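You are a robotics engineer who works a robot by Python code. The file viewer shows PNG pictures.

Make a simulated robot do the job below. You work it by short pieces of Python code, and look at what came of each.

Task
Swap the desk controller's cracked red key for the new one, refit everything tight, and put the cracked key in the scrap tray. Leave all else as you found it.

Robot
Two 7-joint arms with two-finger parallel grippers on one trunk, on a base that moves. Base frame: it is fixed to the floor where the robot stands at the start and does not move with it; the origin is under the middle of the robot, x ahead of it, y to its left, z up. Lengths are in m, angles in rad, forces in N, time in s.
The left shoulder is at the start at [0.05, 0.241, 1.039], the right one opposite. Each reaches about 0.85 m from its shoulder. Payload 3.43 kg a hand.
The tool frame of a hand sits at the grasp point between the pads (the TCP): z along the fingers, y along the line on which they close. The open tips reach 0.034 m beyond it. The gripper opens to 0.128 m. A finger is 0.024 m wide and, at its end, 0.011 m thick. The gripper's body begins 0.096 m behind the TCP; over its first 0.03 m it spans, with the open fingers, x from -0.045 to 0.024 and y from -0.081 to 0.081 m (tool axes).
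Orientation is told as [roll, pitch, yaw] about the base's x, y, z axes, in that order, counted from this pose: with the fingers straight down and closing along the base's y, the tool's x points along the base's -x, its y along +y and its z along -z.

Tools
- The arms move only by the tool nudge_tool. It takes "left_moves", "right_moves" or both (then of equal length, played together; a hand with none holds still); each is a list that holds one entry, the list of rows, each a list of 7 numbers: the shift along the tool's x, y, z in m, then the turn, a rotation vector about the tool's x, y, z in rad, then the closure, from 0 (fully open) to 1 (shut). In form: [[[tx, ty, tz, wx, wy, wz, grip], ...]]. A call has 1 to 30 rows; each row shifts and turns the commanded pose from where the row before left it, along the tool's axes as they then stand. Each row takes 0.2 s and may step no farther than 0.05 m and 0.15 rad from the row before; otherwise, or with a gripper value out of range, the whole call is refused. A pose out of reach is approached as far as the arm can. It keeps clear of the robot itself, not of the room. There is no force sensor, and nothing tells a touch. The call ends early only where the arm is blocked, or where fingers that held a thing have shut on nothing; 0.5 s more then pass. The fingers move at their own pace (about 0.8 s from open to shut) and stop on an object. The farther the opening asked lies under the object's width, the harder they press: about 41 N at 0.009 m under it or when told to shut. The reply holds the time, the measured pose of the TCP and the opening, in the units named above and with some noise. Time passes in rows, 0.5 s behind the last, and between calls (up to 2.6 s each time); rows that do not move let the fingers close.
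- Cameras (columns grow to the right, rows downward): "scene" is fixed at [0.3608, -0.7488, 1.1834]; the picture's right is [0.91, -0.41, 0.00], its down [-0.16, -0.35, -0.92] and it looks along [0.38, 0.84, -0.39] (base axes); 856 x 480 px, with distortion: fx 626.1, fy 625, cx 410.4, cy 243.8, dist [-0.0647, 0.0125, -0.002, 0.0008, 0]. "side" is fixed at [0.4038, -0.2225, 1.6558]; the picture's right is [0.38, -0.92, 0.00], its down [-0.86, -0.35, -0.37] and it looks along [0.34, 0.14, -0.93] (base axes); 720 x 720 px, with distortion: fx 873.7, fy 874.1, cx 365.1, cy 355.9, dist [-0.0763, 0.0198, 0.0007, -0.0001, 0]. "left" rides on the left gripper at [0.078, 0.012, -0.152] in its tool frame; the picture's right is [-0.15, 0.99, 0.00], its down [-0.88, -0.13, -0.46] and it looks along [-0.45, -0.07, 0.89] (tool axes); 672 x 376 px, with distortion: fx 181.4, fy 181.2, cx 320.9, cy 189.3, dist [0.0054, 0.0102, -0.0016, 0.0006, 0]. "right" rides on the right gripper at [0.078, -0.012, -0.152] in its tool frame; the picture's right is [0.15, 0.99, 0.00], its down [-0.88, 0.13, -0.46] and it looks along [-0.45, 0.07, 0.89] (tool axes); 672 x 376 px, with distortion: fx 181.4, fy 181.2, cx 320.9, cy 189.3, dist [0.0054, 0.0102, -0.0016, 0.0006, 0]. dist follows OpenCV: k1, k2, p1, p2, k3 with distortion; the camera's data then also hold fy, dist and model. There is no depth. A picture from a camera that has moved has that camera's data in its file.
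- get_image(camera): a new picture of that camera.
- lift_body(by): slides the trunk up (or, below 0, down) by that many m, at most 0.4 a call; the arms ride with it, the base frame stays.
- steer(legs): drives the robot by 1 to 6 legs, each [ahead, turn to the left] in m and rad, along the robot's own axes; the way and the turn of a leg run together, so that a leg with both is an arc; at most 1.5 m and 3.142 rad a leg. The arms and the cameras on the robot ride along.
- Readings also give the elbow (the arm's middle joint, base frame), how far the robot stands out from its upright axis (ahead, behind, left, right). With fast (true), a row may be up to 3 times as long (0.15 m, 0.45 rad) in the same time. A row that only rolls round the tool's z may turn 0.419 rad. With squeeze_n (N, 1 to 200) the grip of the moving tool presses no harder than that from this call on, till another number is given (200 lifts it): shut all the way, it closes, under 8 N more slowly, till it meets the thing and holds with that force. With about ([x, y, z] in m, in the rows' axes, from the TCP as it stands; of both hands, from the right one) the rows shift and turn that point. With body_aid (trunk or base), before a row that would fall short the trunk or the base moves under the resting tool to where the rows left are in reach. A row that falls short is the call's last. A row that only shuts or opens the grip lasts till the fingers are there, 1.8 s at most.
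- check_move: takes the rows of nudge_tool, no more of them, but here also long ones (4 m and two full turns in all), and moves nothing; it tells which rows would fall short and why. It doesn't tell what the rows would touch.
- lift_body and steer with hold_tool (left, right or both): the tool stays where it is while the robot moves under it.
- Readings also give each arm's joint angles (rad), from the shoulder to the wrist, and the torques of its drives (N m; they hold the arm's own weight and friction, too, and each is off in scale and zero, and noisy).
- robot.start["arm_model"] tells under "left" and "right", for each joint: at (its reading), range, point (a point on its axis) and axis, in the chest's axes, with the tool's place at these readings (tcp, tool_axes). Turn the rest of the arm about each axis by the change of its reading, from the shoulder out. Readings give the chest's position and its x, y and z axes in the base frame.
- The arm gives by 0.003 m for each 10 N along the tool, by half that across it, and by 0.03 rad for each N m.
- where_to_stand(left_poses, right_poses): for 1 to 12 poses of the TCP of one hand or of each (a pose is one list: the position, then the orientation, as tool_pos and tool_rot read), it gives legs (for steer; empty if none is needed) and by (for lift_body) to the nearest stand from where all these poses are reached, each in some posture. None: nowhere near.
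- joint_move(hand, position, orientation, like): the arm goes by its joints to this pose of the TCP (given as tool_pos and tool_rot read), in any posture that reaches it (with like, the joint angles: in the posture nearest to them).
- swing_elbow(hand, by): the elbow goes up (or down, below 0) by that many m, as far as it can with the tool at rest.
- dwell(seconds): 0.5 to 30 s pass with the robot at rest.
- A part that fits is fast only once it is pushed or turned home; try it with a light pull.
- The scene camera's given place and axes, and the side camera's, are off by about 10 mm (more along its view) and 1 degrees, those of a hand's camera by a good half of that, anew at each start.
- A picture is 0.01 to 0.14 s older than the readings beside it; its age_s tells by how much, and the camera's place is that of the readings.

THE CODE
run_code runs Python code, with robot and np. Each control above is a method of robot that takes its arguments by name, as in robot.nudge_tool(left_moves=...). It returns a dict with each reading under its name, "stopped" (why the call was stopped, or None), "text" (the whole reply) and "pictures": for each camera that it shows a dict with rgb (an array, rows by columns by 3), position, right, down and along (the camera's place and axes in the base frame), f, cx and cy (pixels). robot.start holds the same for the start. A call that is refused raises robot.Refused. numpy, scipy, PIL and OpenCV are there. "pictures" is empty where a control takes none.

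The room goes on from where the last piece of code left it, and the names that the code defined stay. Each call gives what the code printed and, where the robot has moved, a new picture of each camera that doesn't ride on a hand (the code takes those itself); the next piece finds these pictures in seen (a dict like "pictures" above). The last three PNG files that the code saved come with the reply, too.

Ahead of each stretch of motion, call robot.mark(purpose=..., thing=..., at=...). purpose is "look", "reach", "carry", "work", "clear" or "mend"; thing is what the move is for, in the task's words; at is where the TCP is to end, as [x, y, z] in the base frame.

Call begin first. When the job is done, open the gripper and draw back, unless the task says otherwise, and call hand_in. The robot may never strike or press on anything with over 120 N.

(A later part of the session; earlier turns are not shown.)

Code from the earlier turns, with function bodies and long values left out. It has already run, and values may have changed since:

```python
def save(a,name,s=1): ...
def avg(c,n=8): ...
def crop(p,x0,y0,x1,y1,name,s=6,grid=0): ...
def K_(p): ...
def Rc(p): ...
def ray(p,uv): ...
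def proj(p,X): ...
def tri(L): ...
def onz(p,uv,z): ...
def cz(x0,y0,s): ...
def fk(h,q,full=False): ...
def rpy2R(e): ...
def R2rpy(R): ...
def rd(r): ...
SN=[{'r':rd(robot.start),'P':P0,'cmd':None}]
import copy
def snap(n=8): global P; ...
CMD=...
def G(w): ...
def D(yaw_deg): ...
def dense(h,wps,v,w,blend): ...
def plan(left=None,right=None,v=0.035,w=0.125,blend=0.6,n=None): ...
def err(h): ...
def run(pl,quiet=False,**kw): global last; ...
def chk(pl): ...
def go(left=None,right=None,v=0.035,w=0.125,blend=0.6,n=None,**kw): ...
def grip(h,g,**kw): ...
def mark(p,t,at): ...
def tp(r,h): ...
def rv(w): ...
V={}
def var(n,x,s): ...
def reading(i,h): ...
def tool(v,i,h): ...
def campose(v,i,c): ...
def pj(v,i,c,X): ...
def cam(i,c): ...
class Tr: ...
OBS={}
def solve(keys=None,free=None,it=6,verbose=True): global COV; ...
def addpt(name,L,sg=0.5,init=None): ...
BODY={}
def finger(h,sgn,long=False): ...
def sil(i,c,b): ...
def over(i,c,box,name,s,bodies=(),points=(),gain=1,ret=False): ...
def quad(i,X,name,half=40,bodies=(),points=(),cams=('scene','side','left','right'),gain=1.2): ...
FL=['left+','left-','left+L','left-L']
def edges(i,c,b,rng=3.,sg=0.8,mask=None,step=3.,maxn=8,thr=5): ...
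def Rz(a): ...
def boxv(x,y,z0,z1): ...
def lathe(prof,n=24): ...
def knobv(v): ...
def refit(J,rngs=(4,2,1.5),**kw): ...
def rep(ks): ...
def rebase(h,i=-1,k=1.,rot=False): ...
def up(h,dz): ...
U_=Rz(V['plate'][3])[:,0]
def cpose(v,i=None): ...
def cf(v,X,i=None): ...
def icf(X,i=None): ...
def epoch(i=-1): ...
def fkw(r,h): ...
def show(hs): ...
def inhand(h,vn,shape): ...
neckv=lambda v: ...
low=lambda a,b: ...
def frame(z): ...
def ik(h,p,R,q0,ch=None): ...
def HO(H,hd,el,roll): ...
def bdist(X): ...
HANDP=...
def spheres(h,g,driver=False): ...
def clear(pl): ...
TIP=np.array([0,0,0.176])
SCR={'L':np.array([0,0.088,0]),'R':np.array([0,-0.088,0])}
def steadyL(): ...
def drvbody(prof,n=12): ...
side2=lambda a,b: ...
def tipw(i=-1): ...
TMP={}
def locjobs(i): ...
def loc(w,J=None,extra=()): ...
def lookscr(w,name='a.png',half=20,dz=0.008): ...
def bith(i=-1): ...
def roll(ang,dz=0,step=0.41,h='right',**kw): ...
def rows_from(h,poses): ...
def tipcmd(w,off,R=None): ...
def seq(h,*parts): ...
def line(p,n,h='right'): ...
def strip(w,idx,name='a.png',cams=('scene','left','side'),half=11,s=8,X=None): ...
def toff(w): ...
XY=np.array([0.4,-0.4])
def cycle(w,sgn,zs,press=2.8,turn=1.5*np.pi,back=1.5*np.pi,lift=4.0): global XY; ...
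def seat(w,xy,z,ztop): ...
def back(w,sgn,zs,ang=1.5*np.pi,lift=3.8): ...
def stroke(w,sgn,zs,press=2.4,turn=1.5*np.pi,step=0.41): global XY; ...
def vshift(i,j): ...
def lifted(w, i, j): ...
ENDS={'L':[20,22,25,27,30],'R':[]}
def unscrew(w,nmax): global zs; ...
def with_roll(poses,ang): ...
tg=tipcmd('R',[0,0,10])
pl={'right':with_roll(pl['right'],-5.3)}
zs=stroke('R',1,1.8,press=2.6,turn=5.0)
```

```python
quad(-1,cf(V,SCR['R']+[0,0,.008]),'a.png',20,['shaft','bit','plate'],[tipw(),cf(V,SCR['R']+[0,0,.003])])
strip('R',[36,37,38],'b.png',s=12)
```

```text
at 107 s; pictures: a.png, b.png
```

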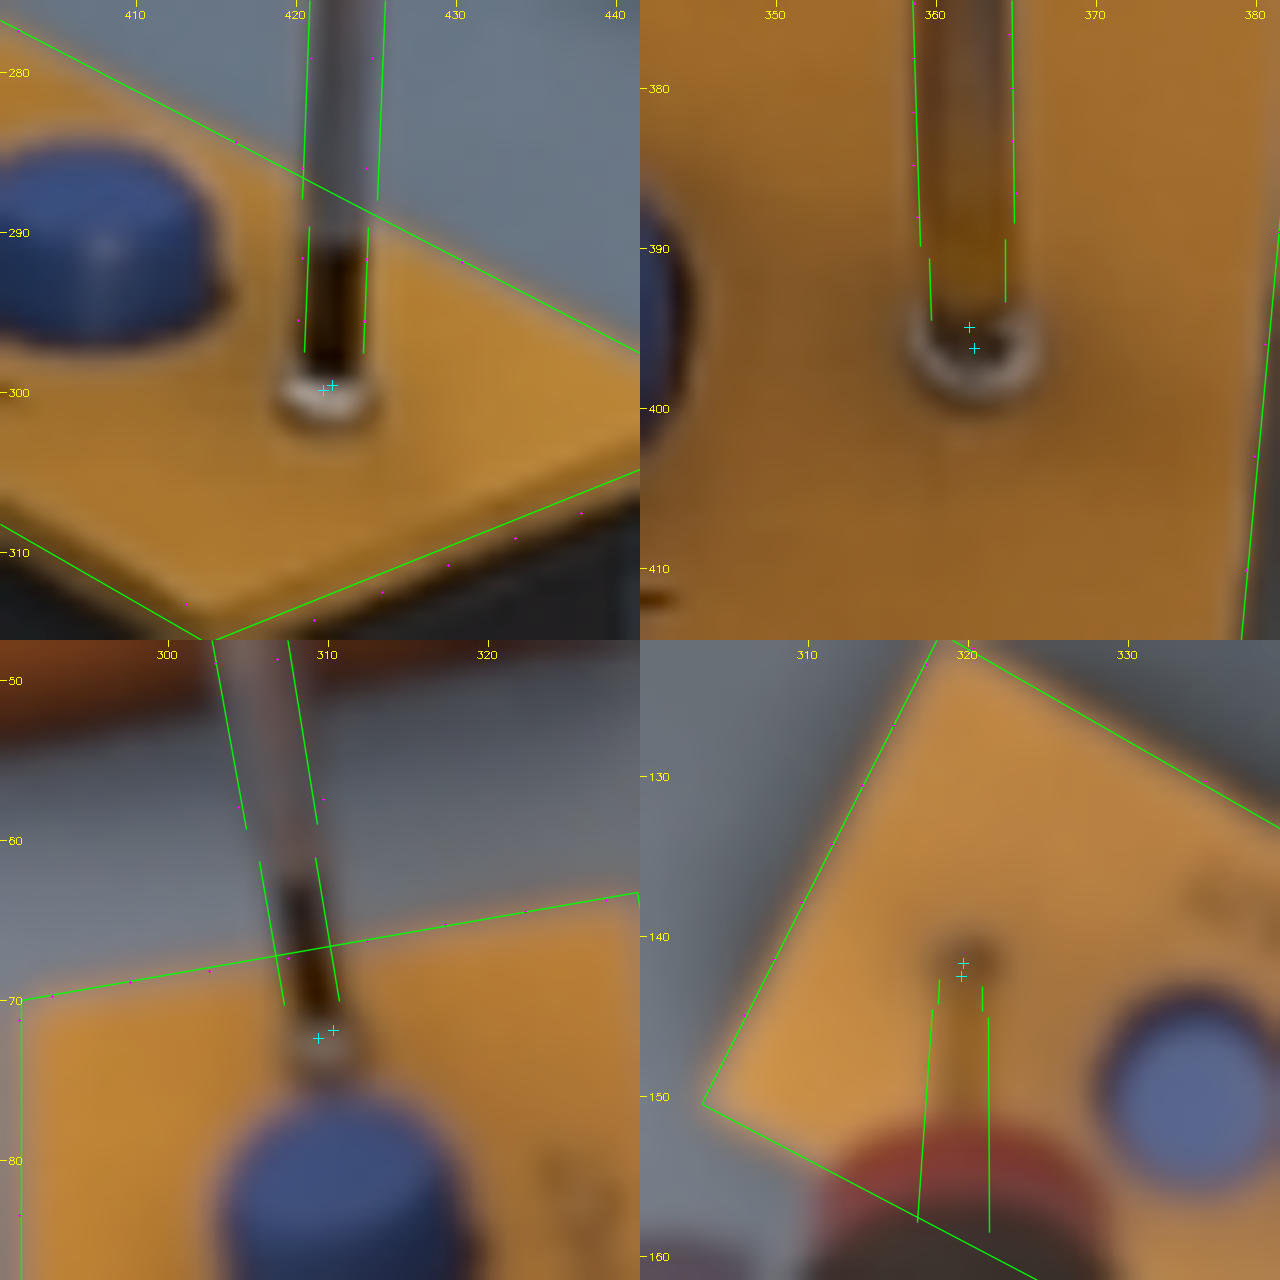

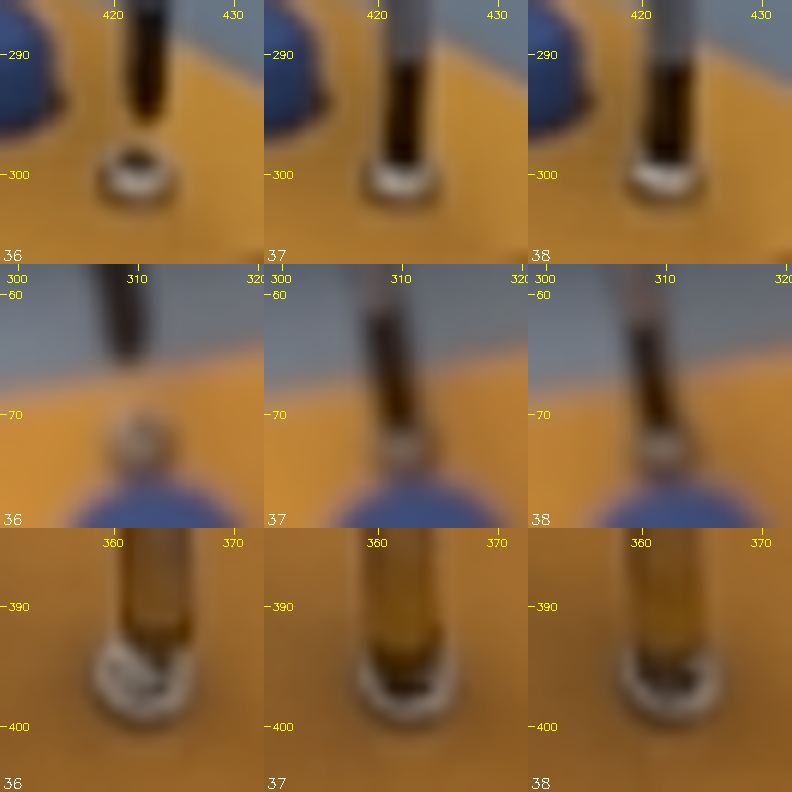

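```python
SCR['R']=np.array([0.0004,-0.0871,0]);zs=2.6;ENDS['R']=[38];XY=np.array([0.1,0.1])
back('R',1,zs)
unscrew('R',4)
strip('R',[36]+ENDS['R']+[-1],s=9)
```

```text
snap 39
ctrl [ 0.6517 -0.0224  0.287 ] tip-screw mm [ 0.5 -0.2  6.1] cmd tip [0.  0.5 6.4]
snap 40
ctrl [ 0.6513 -0.0221  0.2863] tip-screw mm [ 0.9 -0.   3.5] cmd tip [ 0.  -0.2  0.2]
   bith [ 16.  126.2] q7 -2.456 tau [12.83, -1.1, 4.58, -0.12, -0.27, 0.3, -0.15] open 0.0284
STROKE 2 rise 0.24
at 114 s; pictures: scene, side, a.png
```

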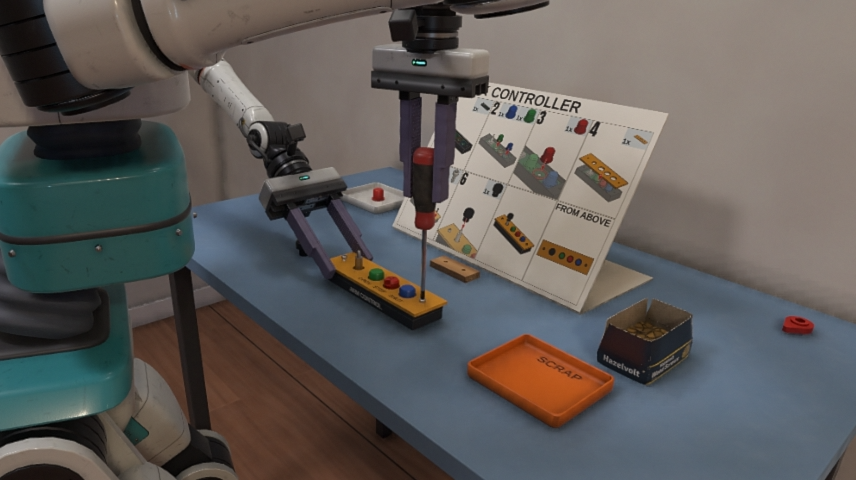

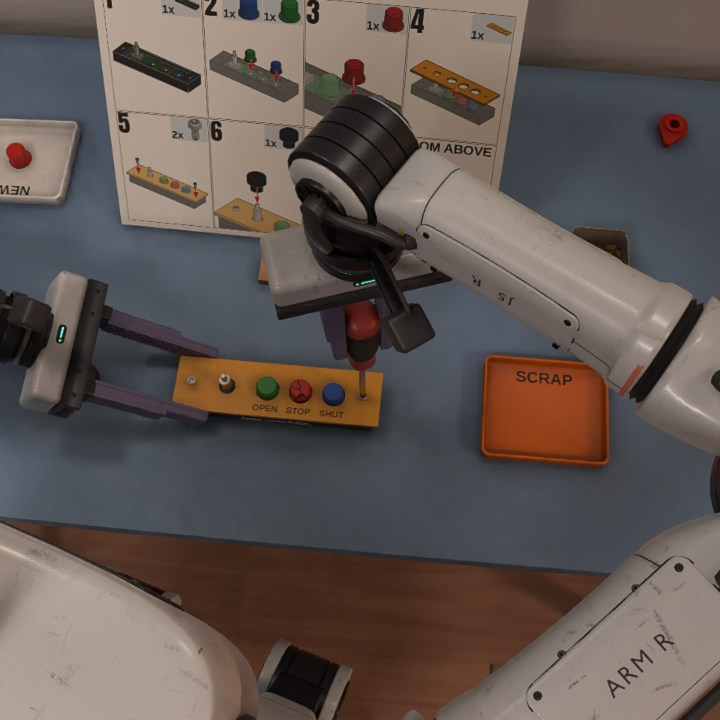

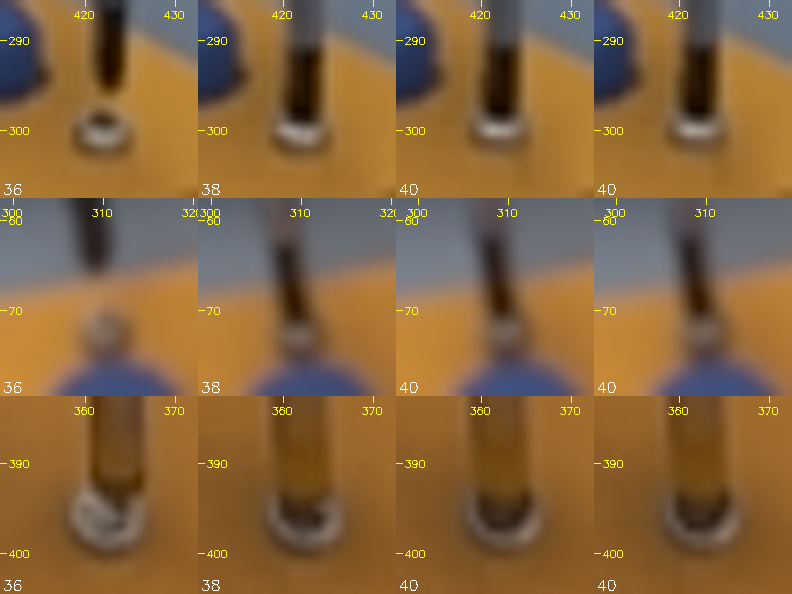

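```python
def hgt(w,i=-1):
    i=i%len(SN);b_=bith(i);return round(float(np.mean([b_[0]-13.3,b_[1]-123.1,(tipw(i)[2]-V['plate'][2])*1e3])),2)
print([hgt('L',i) for i in ENDS['L']],[hgt('R',i) for i in ENDS['R']])
zs=hgt('R')
for k in range(4):
    back('R',1,zs);stroke('R',1,zs,turn=1.5*np.pi+(0.3 if k==3 else 0));zs=hgt('R');ENDS['R'].append(len(SN)-1);print('HEIGHT',zs)
strip('R',[36]+ENDS['R'],s=9)
```

```text
[2.73, 3.11, 3.93, 4.13, 5.12, 5.37, 5.38] [2.56, 3.09]
snap 41
ctrl [ 0.6514 -0.0224  0.2865] tip-screw mm [-0.1 -0.   6.9] cmd tip [-0.3  0.9  6.9]
snap 42
ctrl [ 0.6513 -0.0221  0.2864] tip-screw mm [0.9 0.  4. ] cmd tip [-0.3  0.1  0.7]
   bith [ 16.5 126.7] q7 -2.463 tau [12.53, -0.6, 4.67, 0.12, 0.04, 0.19, -0.14] open 0.0284
HEIGHT 3.6
snap 43
ctrl [ 0.6515 -0.0223  0.2869] tip-screw mm [-0.5  0.6  7.1] cmd tip [-0.5  1.2  7.4]
snap 44
ctrl [ 0.6515 -0.0221  0.2857] tip-screw mm [0.9 0.  4.3] cmd tip [-0.1 -0.   1.2]
   bith [ 16.9 127. ] q7 -2.463 tau [14.31, -1.57, 5.23, 0.07, -0.14, 0.07, -0.15] open 0.0284
HEIGHT 3.95
snap 45
ctrl [ 0.6514 -0.0223  0.2865] tip-screw mm [0.4 0.8 7.5] cmd tip [-0.1  1.   7.8]
snap 46
ctrl [ 0.6512 -0.022   0.2862] tip-screw mm [ 0.5 -0.1  4.9] cmd tip [-0.3 -0.4  1.6]
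   bith [ 17.7 127.7] q7 -2.468 tau [11.84, -0.94, 3.72, -0.05, -0.37, 0.22, -0.13] open 0.0284
HEIGHT 4.65
snap 47
ctrl [ 0.6515 -0.0223  0.2861] tip-screw mm [-0.6  1.3  8.2] cmd tip [-0.5  1.   8.4]
snap 48
ctrl [ 0.6514 -0.0222  0.2868] tip-screw mm [-0.5 -0.   5.8] cmd tip [-0.1 -0.2  2.2]
snap 49
ctrl [ 0.6513 -0.0222  0.286 ] tip-screw mm [ 0.6 -0.   5.4] cmd tip [ 0.1 -0.7  2.2]
   bith [ 17.9 128.2] q7 -2.763 tau [12.47, -1.28, 4.61, -0.4, -0.25, 0.33, -0.21] open 0.0284
HEIGHT 5.03
at 142 s; pictures: scene, side, a.png
```

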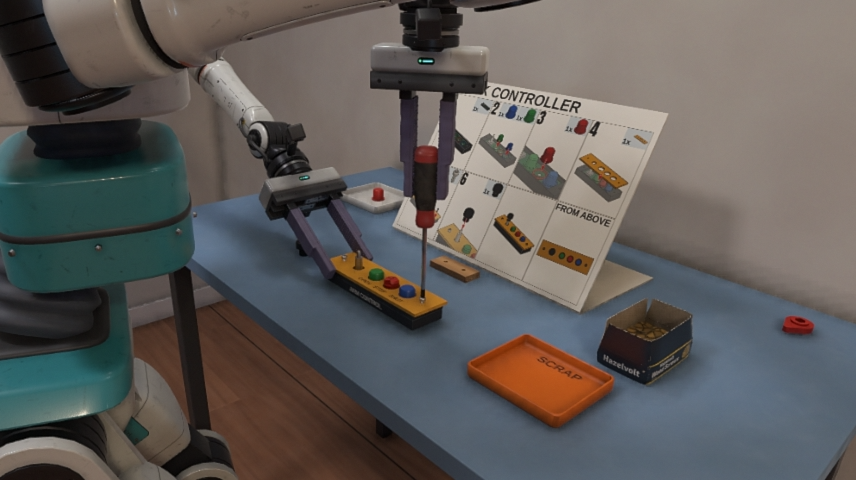

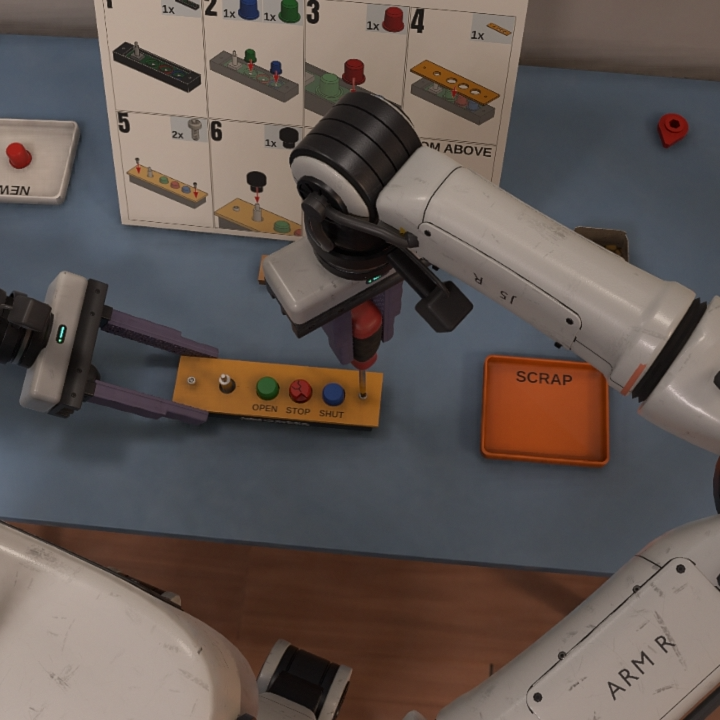

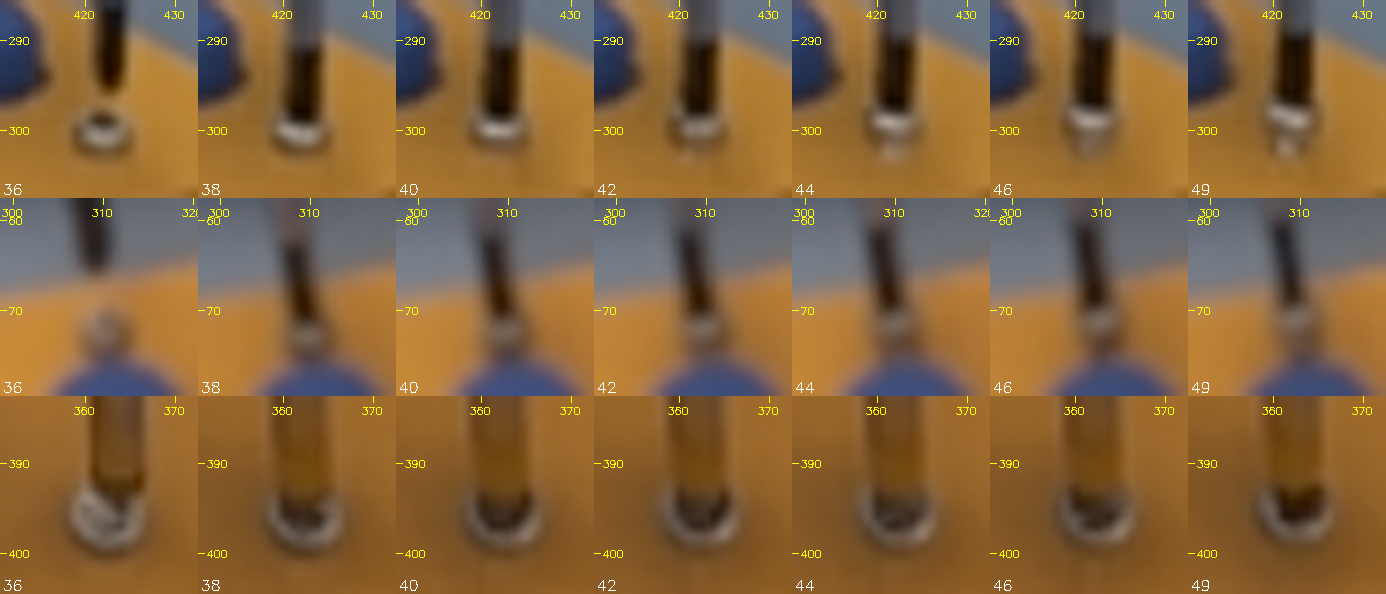

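```python
back('R',1,zs);stroke('R',1,zs,press=2.0,turn=1.5*np.pi-0.2);zs=hgt('R');ENDS['R'].append(len(SN)-1);print('HEIGHT',zs)
strip('R',[36]+ENDS['R'][3:],s=10)
```

```text
snap 50
ctrl [ 0.6515 -0.0224  0.2862] tip-screw mm [ 0.6 -0.4  7.3] cmd tip [-0.4  0.7  8.8]
snap 51
ctrl [ 0.6514 -0.0221  0.2867] tip-screw mm [1.3 0.2 5. ] cmd tip [-0.8  0.2  3. ]
   bith [ 17.6 127.9] q7 -2.56 tau [14.76, -1.49, 5.33, -0.31, -0.09, 0.06, -0.05] open 0.0284
HEIGHT 4.72
at 149 s; pictures: scene, side, a.png
```

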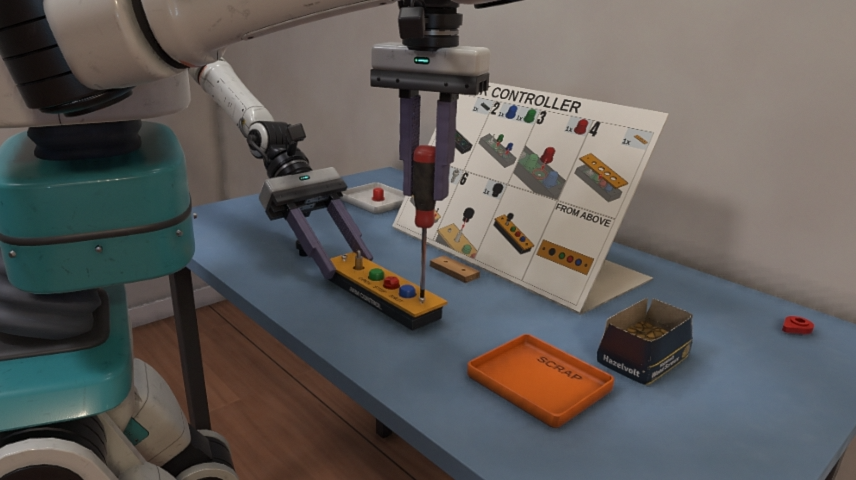

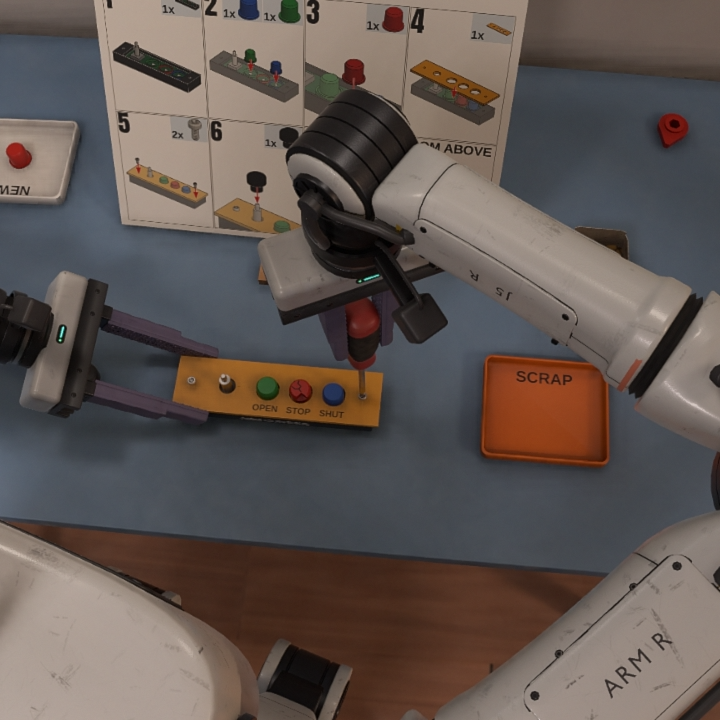

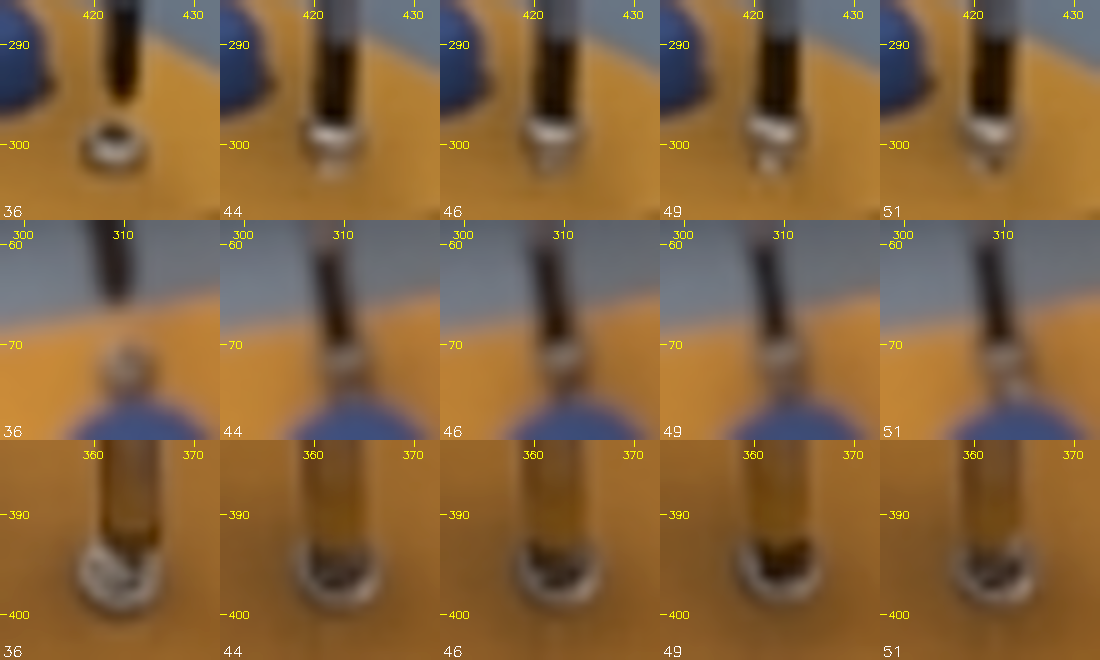

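```python
print(np.degrees(R2rpy(CMD['right'][1])))
YA=np.degrees(cpose(V)[1])+90
PG=cf(V,[0,0,-0.007+0.034])
mark('clear','right screw',up('right',0.025))
run({'right':line(up('right',0.025),4),'left':[(CMD['left'][0],CMD['left'][1],G(0.082))]*4})
PARK=np.array([0.66,-0.43,1.05])
pl=plan(left=[(cf(V,[0,0.055,0.03]),rv(-U_*np.radians(27))@D(YA)),(PG+[0,0,0.012],D(YA),G(0.076))],right=[(PARK,D(-15))])
print(clear(pl),chk(pl))
mark('reach','plate of the desk controller',PG)
if 'every row' in chk(pl) and clear(pl).min()>30:
    run(pl);snap();loc(None)
    quad(-1,cf(V,[0,0,0.01]),'a.png',106,FL+['plate'])
```

```text
[ 0.      0.     42.3099]
right t 150.4 fk [ 0.6758 -0.1047  1.0131] fkerr [ 0.6  0.7 -1.2] rderr [ 0.2  2.3 -1.5] mrad [-2. -3.  2.] open 0.0284 chest z 1.1581 
   q [1.899, 0.562, -1.663, 1.881, -1.285, 1.569, -2.574] tau [16.02, -1.37, 6.92, -0.72, -0.09, 0.26, -0.15]
left t 150.4 fk [0.6234 0.0742 0.8211] fkerr [ 0.3 -0.  -0. ] rderr [ 0.7  0.9 -0.6] mrad [2. 0. 1.] open 0.0824 chest z 1.1581 
   q [1.215, 1.082, -1.941, 2.164, -1.944, 0.175, -0.215] tau [7.11, 2.49, 5.05, 2.4, -0.2, -0.89, 0.19]
[172. 193. 196. 199. 202. 207. 212. 219. 227. 238. 243.] every row is in reach
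left t 153.1 fk [ 0.6508 -0.0215  0.8494] fkerr [-0.6  0.6 -0.8] rderr [-0.8  1.7 -0.7] mrad [1. 0. 4.] open 0.0763 chest z 1.1596 
   q [1.51, 0.164, -1.74, 1.71, -1.656, 1.403, 0.276] tau [12.0, 0.94, 6.33, 0.27, -0.32, -0.14, 0.22]
right t 153.1 fk [ 0.6599 -0.4311  1.0502] fkerr [-0.1 -1.1  0.2] rderr [ 0.4 -1.2 -0.6] mrad [-1.  2.  1.] open 0.0284 chest z 1.1596 
   q [2.007, 1.365, -1.663, 1.801, -1.403, 1.878, -2.421] tau [10.54, -6.05, 6.73, -0.05, -0.18, 0.25, -0.03]
snap 52
at 153 s; pictures: scene, side, a.png
```

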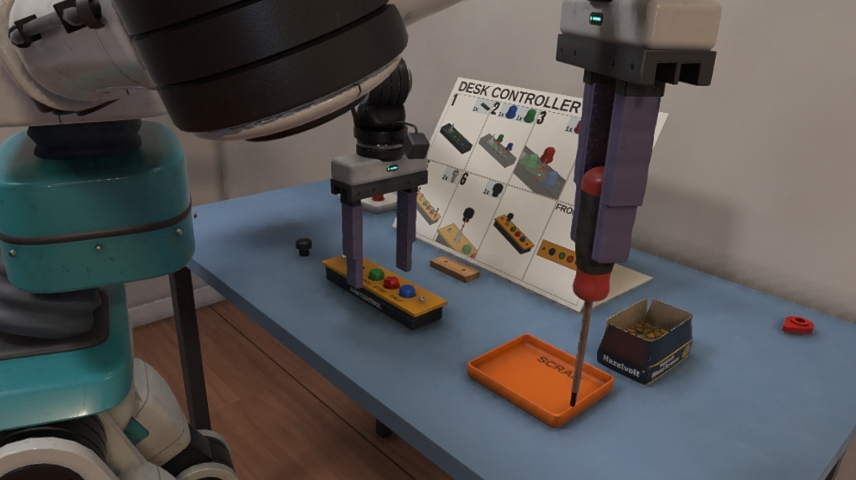

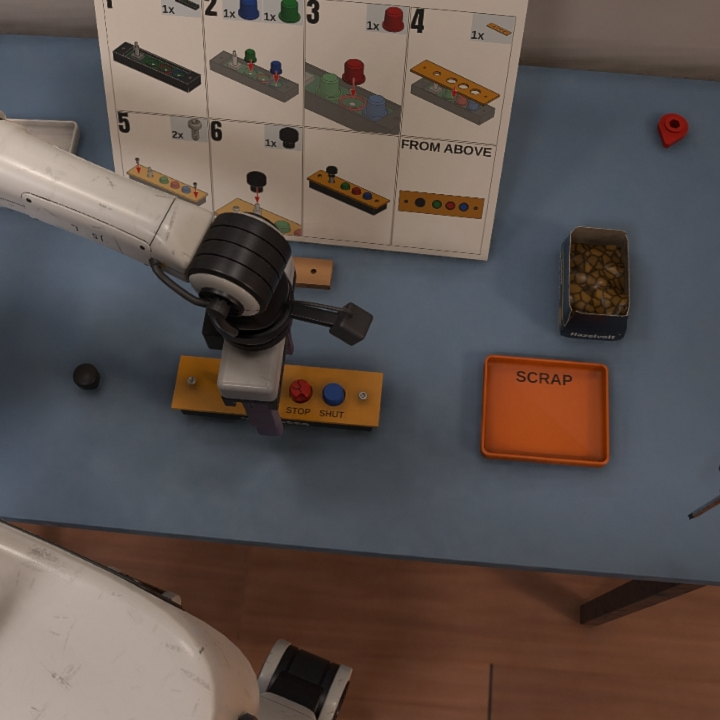

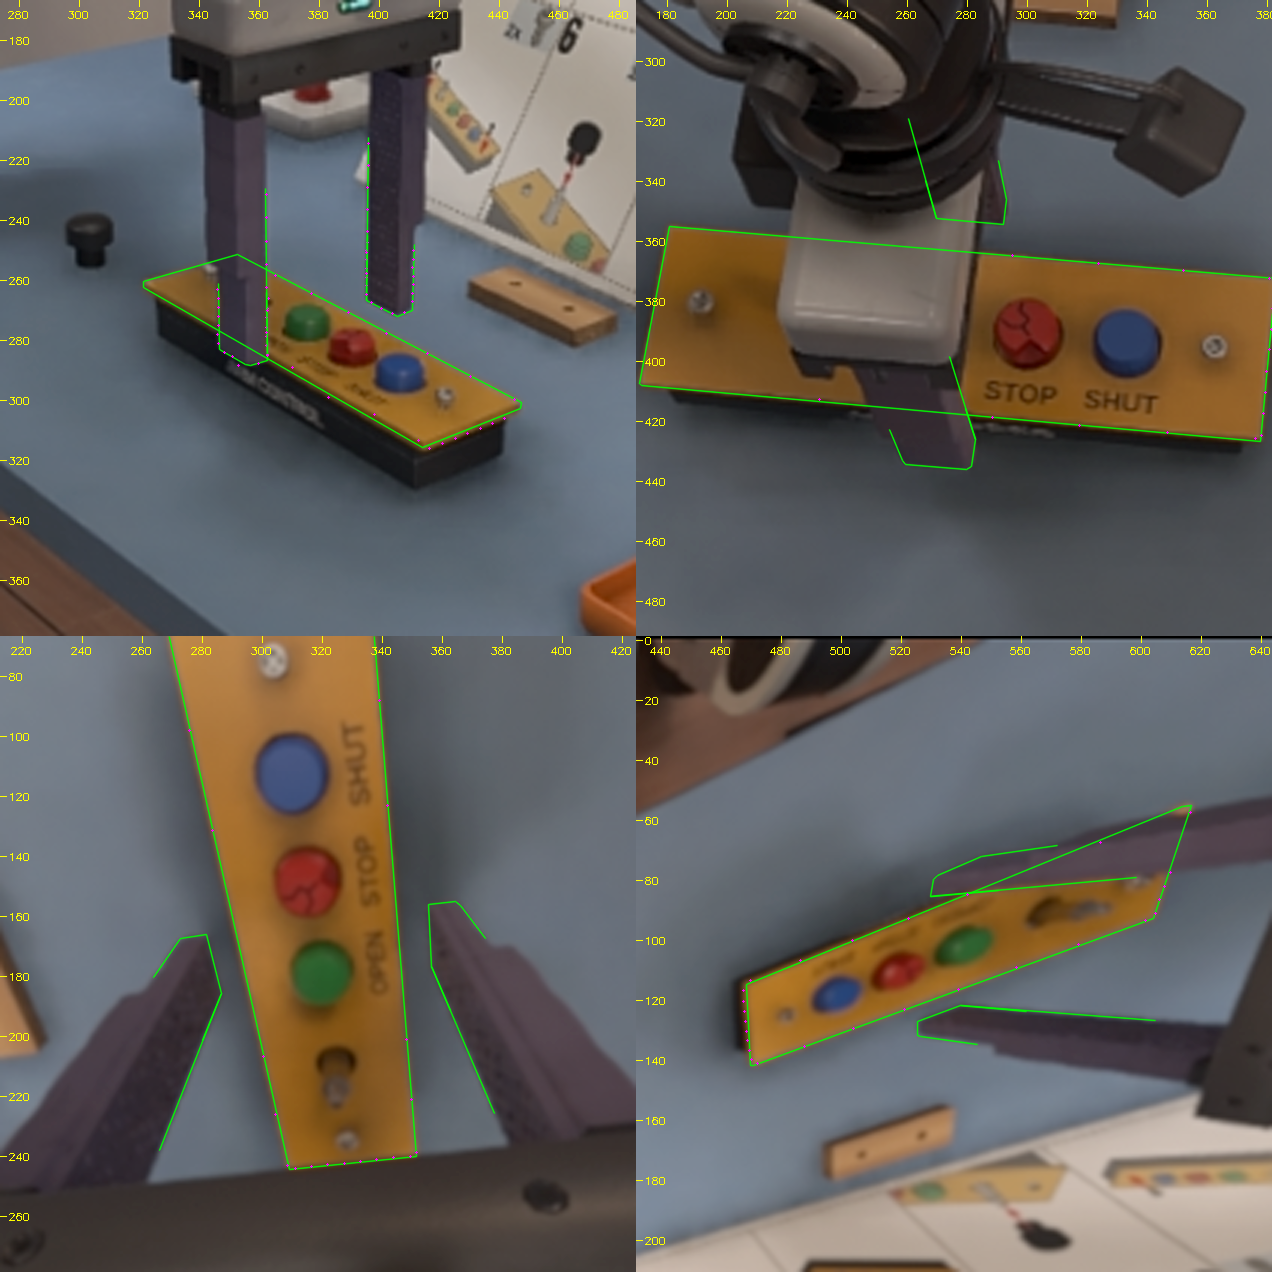

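```python
var('keyy',[0.010,-0.024,-0.058],.003);var('keysz',[0.0103,0.0115,0.0085,0.002],[.001,.002,.0007,.0007])
def keyv(v,h): r,t,rt,c=v['keysz'];return lathe([(rt,0),(r,-c),(r,-h)])
for k,nm in enumerate(['kG','kR','kB']):
    BODY[nm]=((lambda v,i,k=k:cf(v,keyv(v,0.009)+[0,v['keyy'][k],v['keysz'][1]],i)),lambda a,b:a<48 or b<48)
J=[(i,c,b_,None) for i,c in[(2,'scene'),(2,'side'),(3,'left'),(4,'left'),(6,'right'),(52,'left'),(52,'scene')] for b_ in['kG','kR','kB']]
refit(J,(2,1.2),free=['keyy','keysz']);rep(['keyy','keysz'])
for k in list(OBS):
    if k[0] in('kG','kR','kB'): TMP[k]=OBS.pop(k)
rebase('left',k=0)
PG=cf(V,[0,0,-0.007+0.034])
go(left=[(PG,D(YA),G(0.072))],n=3)
grip('left',1.0)
PL_GRASP=copy.deepcopy(CMD['left']);snap()
mark('carry','plate of the desk controller',[0.785,0.019,0.822])
go(left=[(up('left',0.008),)],n=3)
snap()
quad(-1,cf(V,[0,0,0.01]),'a.png',106,['case'])
over(-1,'scene',[310,230,470,340],'b.png',8,['case'])
```

```text
n 3574 med 0.147 rms 0.412
n 3568 med 0.148 rms 0.394
keyy [ 0.0098 -0.0238 -0.0576] [0.2 0.2 0.1]
keysz [0.0114 0.0096 0.009  0.0037] [0.1 0.4 0.5 0.5]
offset left [-0.9  0.5 -0.6] [ 0.2 -0.6  2.8]
left t 154.1 fk [ 0.651  -0.0219  0.8396] fkerr [-0.3  0.3  1.4] rderr [-1.5 -0.4  0.7] mrad [ 0. -3.  4.] open 0.0734 chest z 1.1596 
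   q [1.494, 0.161, -1.754, 1.703, -1.676, 1.388, 0.276] tau [11.34, 0.05, 6.13, -0.04, -0.32, -0.16, 0.18]
left t 155.3 fk [ 0.6506 -0.0223  0.839 ] fkerr [-0.7 -0.1  0.7] rderr [-1.4 -0.5  0.5] mrad [-2. -2.  3.] open 0.0572 chest z 1.1596 
   q [1.492, 0.161, -1.754, 1.703, -1.677, 1.386, 0.276] tau [12.1, 0.38, 6.43, -0.05, -0.26, -0.1, 0.16]
snap 53
left t 156.2 fk [ 0.6497 -0.022   0.8476] fkerr [-1.5  0.2  1.3] rderr [-1.8  1.7  1. ] mrad [-1. -2.  2.] open 0.0572 chest z 1.1596 
   q [1.506, 0.164, -1.742, 1.714, -1.663, 1.4, 0.279] tau [12.51, 0.62, 6.52, 0.2, -0.11, 0.01, 0.17]
snap 54
at 156 s; pictures: scene, side, a.png, b.png
```

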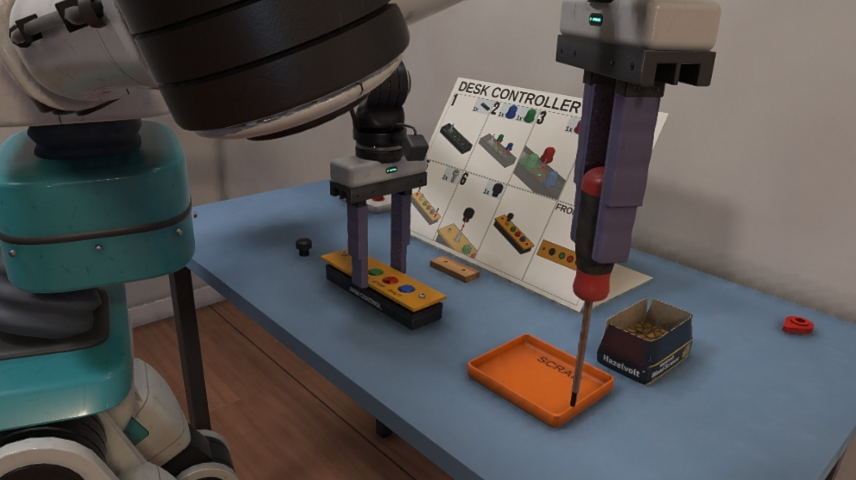

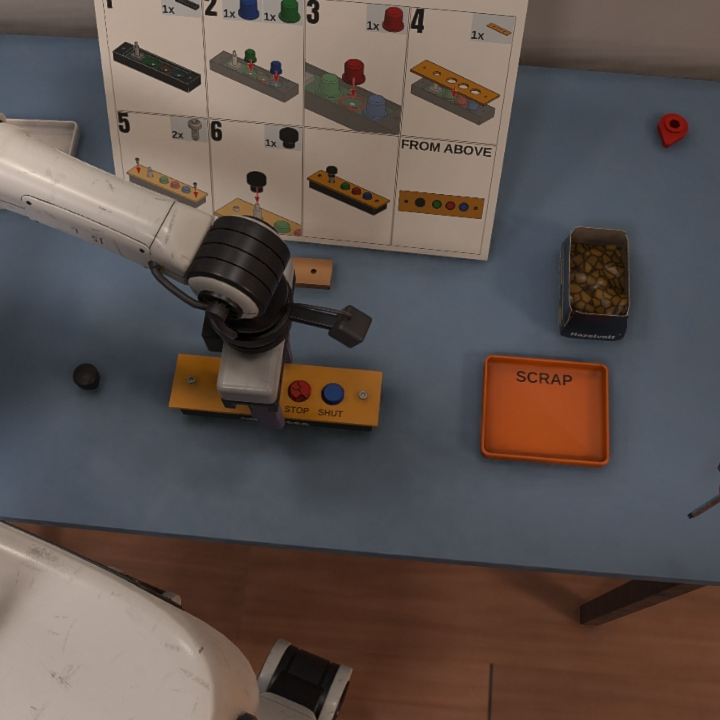

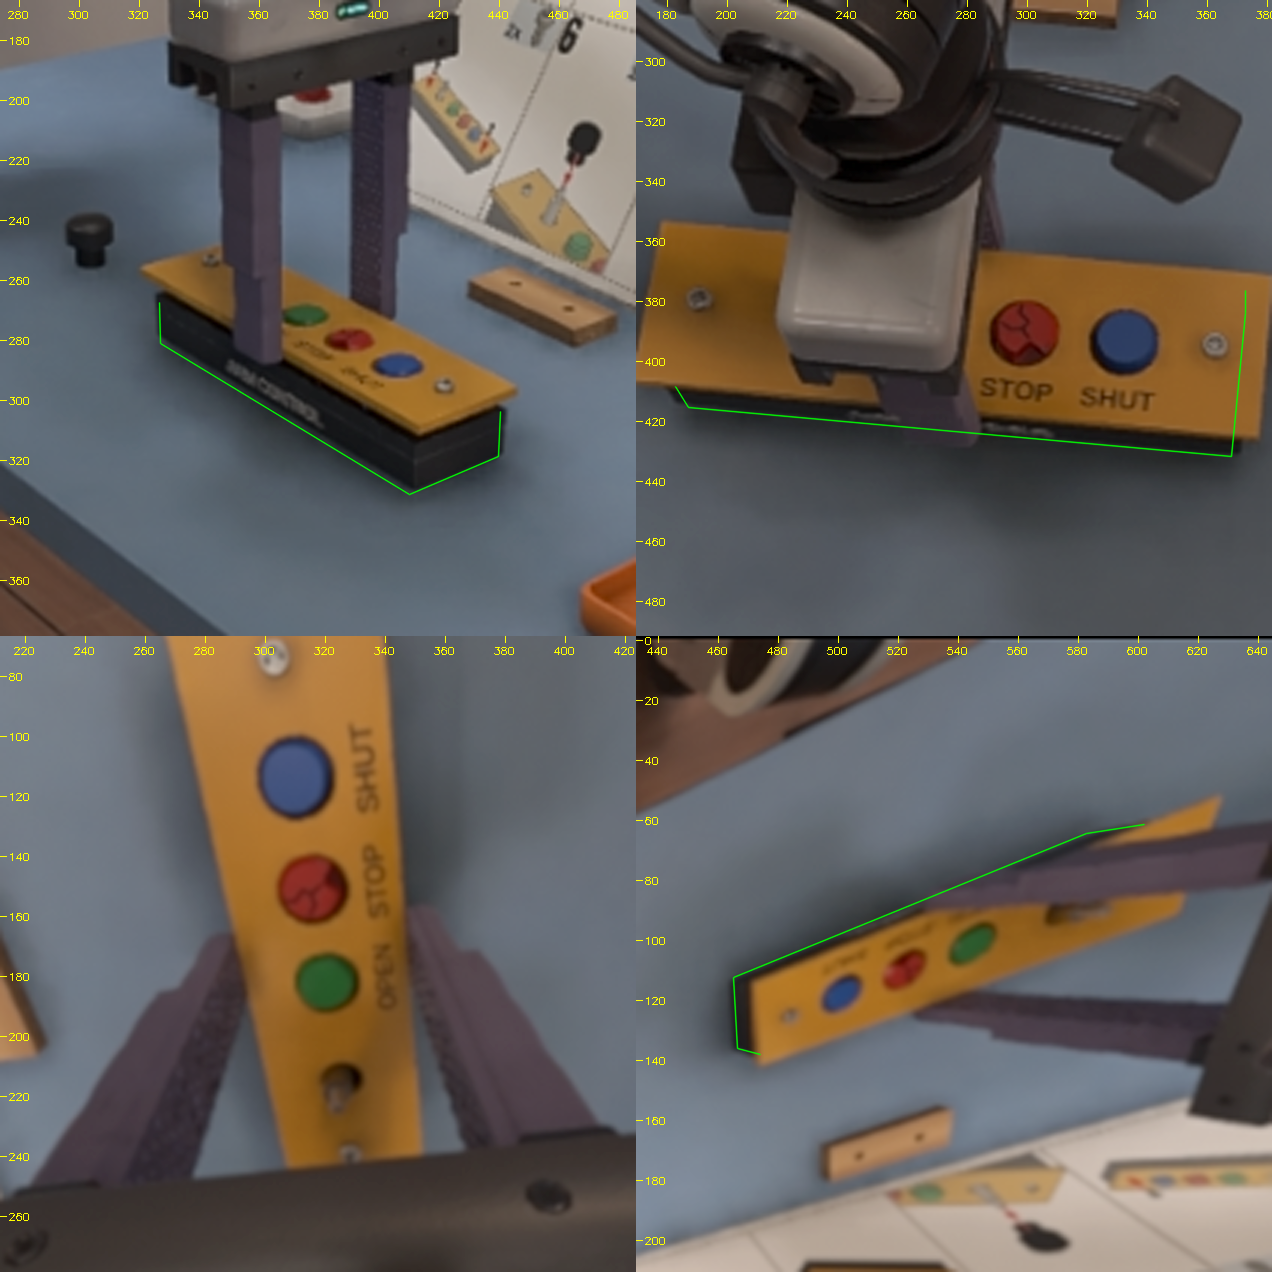

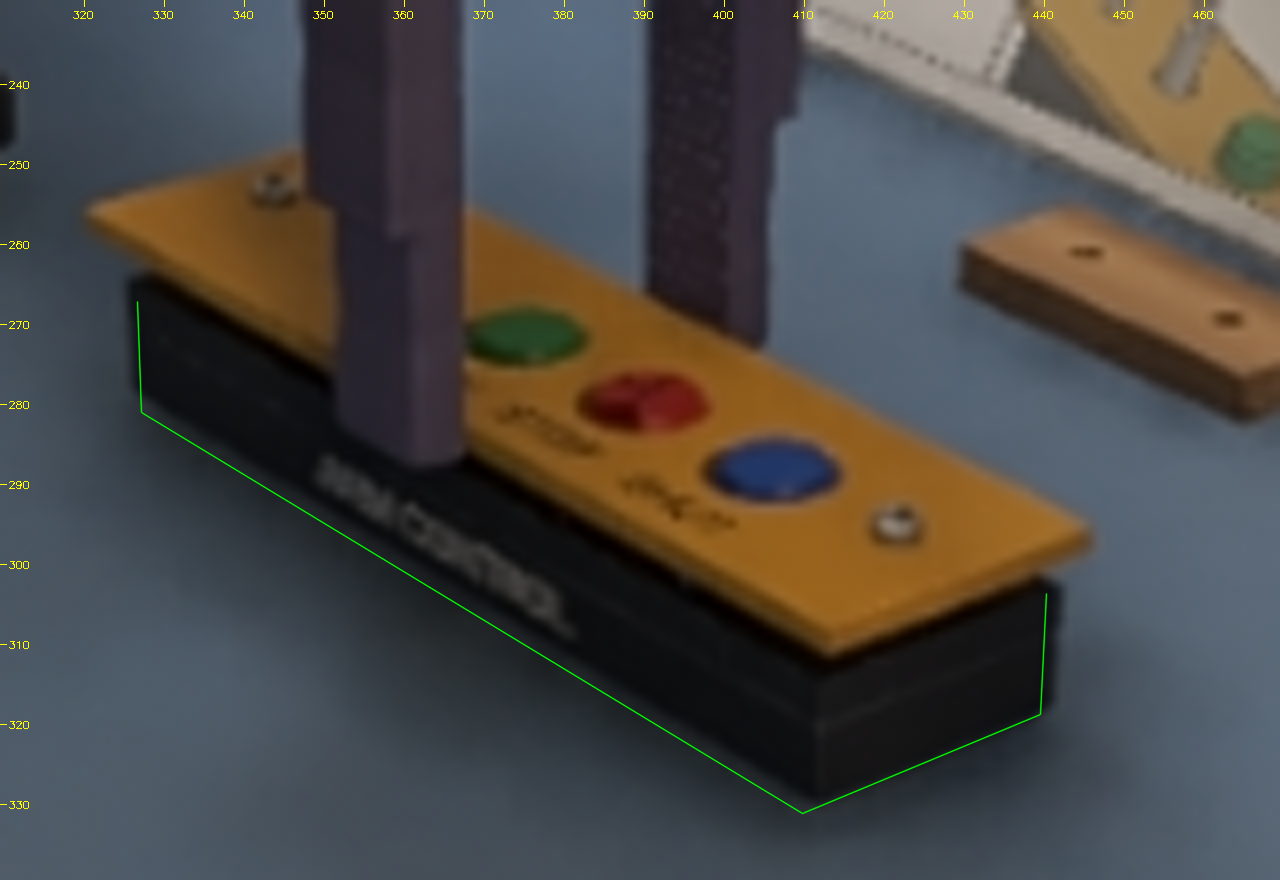

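```python
PB=V['block'][:3]-0.007*U_+[0,0,0.0318]
print(PB,bdist(PB+U_*0.046-[0,0,.034]),bdist(PB+HANDP[:12]@D(YA).T).min())
p0,R_,g=CMD['left']
rise=line(p0+[0.0007,-0.0003,0.034],4,'left')
pl={'left':seq('left',lambda:rise,lambda:plan(left=[(CMD['left'][0]+0.03*U_+[0,0,.006],),(PB+[0,0,0.045]-0.01*U_,),(PB+[0,0,0.012],)],v=0.025)['left'])}
print(chk(pl));run(pl);snap()
quad(-1,PB-[0,0,0.02],'a.png',106,['block']+FL)
over(-1,'side',[160,335,400,440],'b.png',6,gain=1.5)
```

```text
[0.7873 0.0199 0.8228] [0.0022] 0.03284024141136809
every row is in reach
left t 159.0 fk [0.7852 0.0206 0.8359] fkerr [-2.1  0.8  1.1] rderr [-2.2  0.8  0. ] mrad [-1. -1.  3.] open 0.0572 chest z 1.1596 
   q [1.471, 0.154, -1.71, 1.216, -1.611, 1.391, -0.211] tau [15.5, 1.0, 6.06, -0.18, -0.27, -0.1, 0.18]
snap 55
at 159 s; pictures: scene, side, a.png, b.png
```

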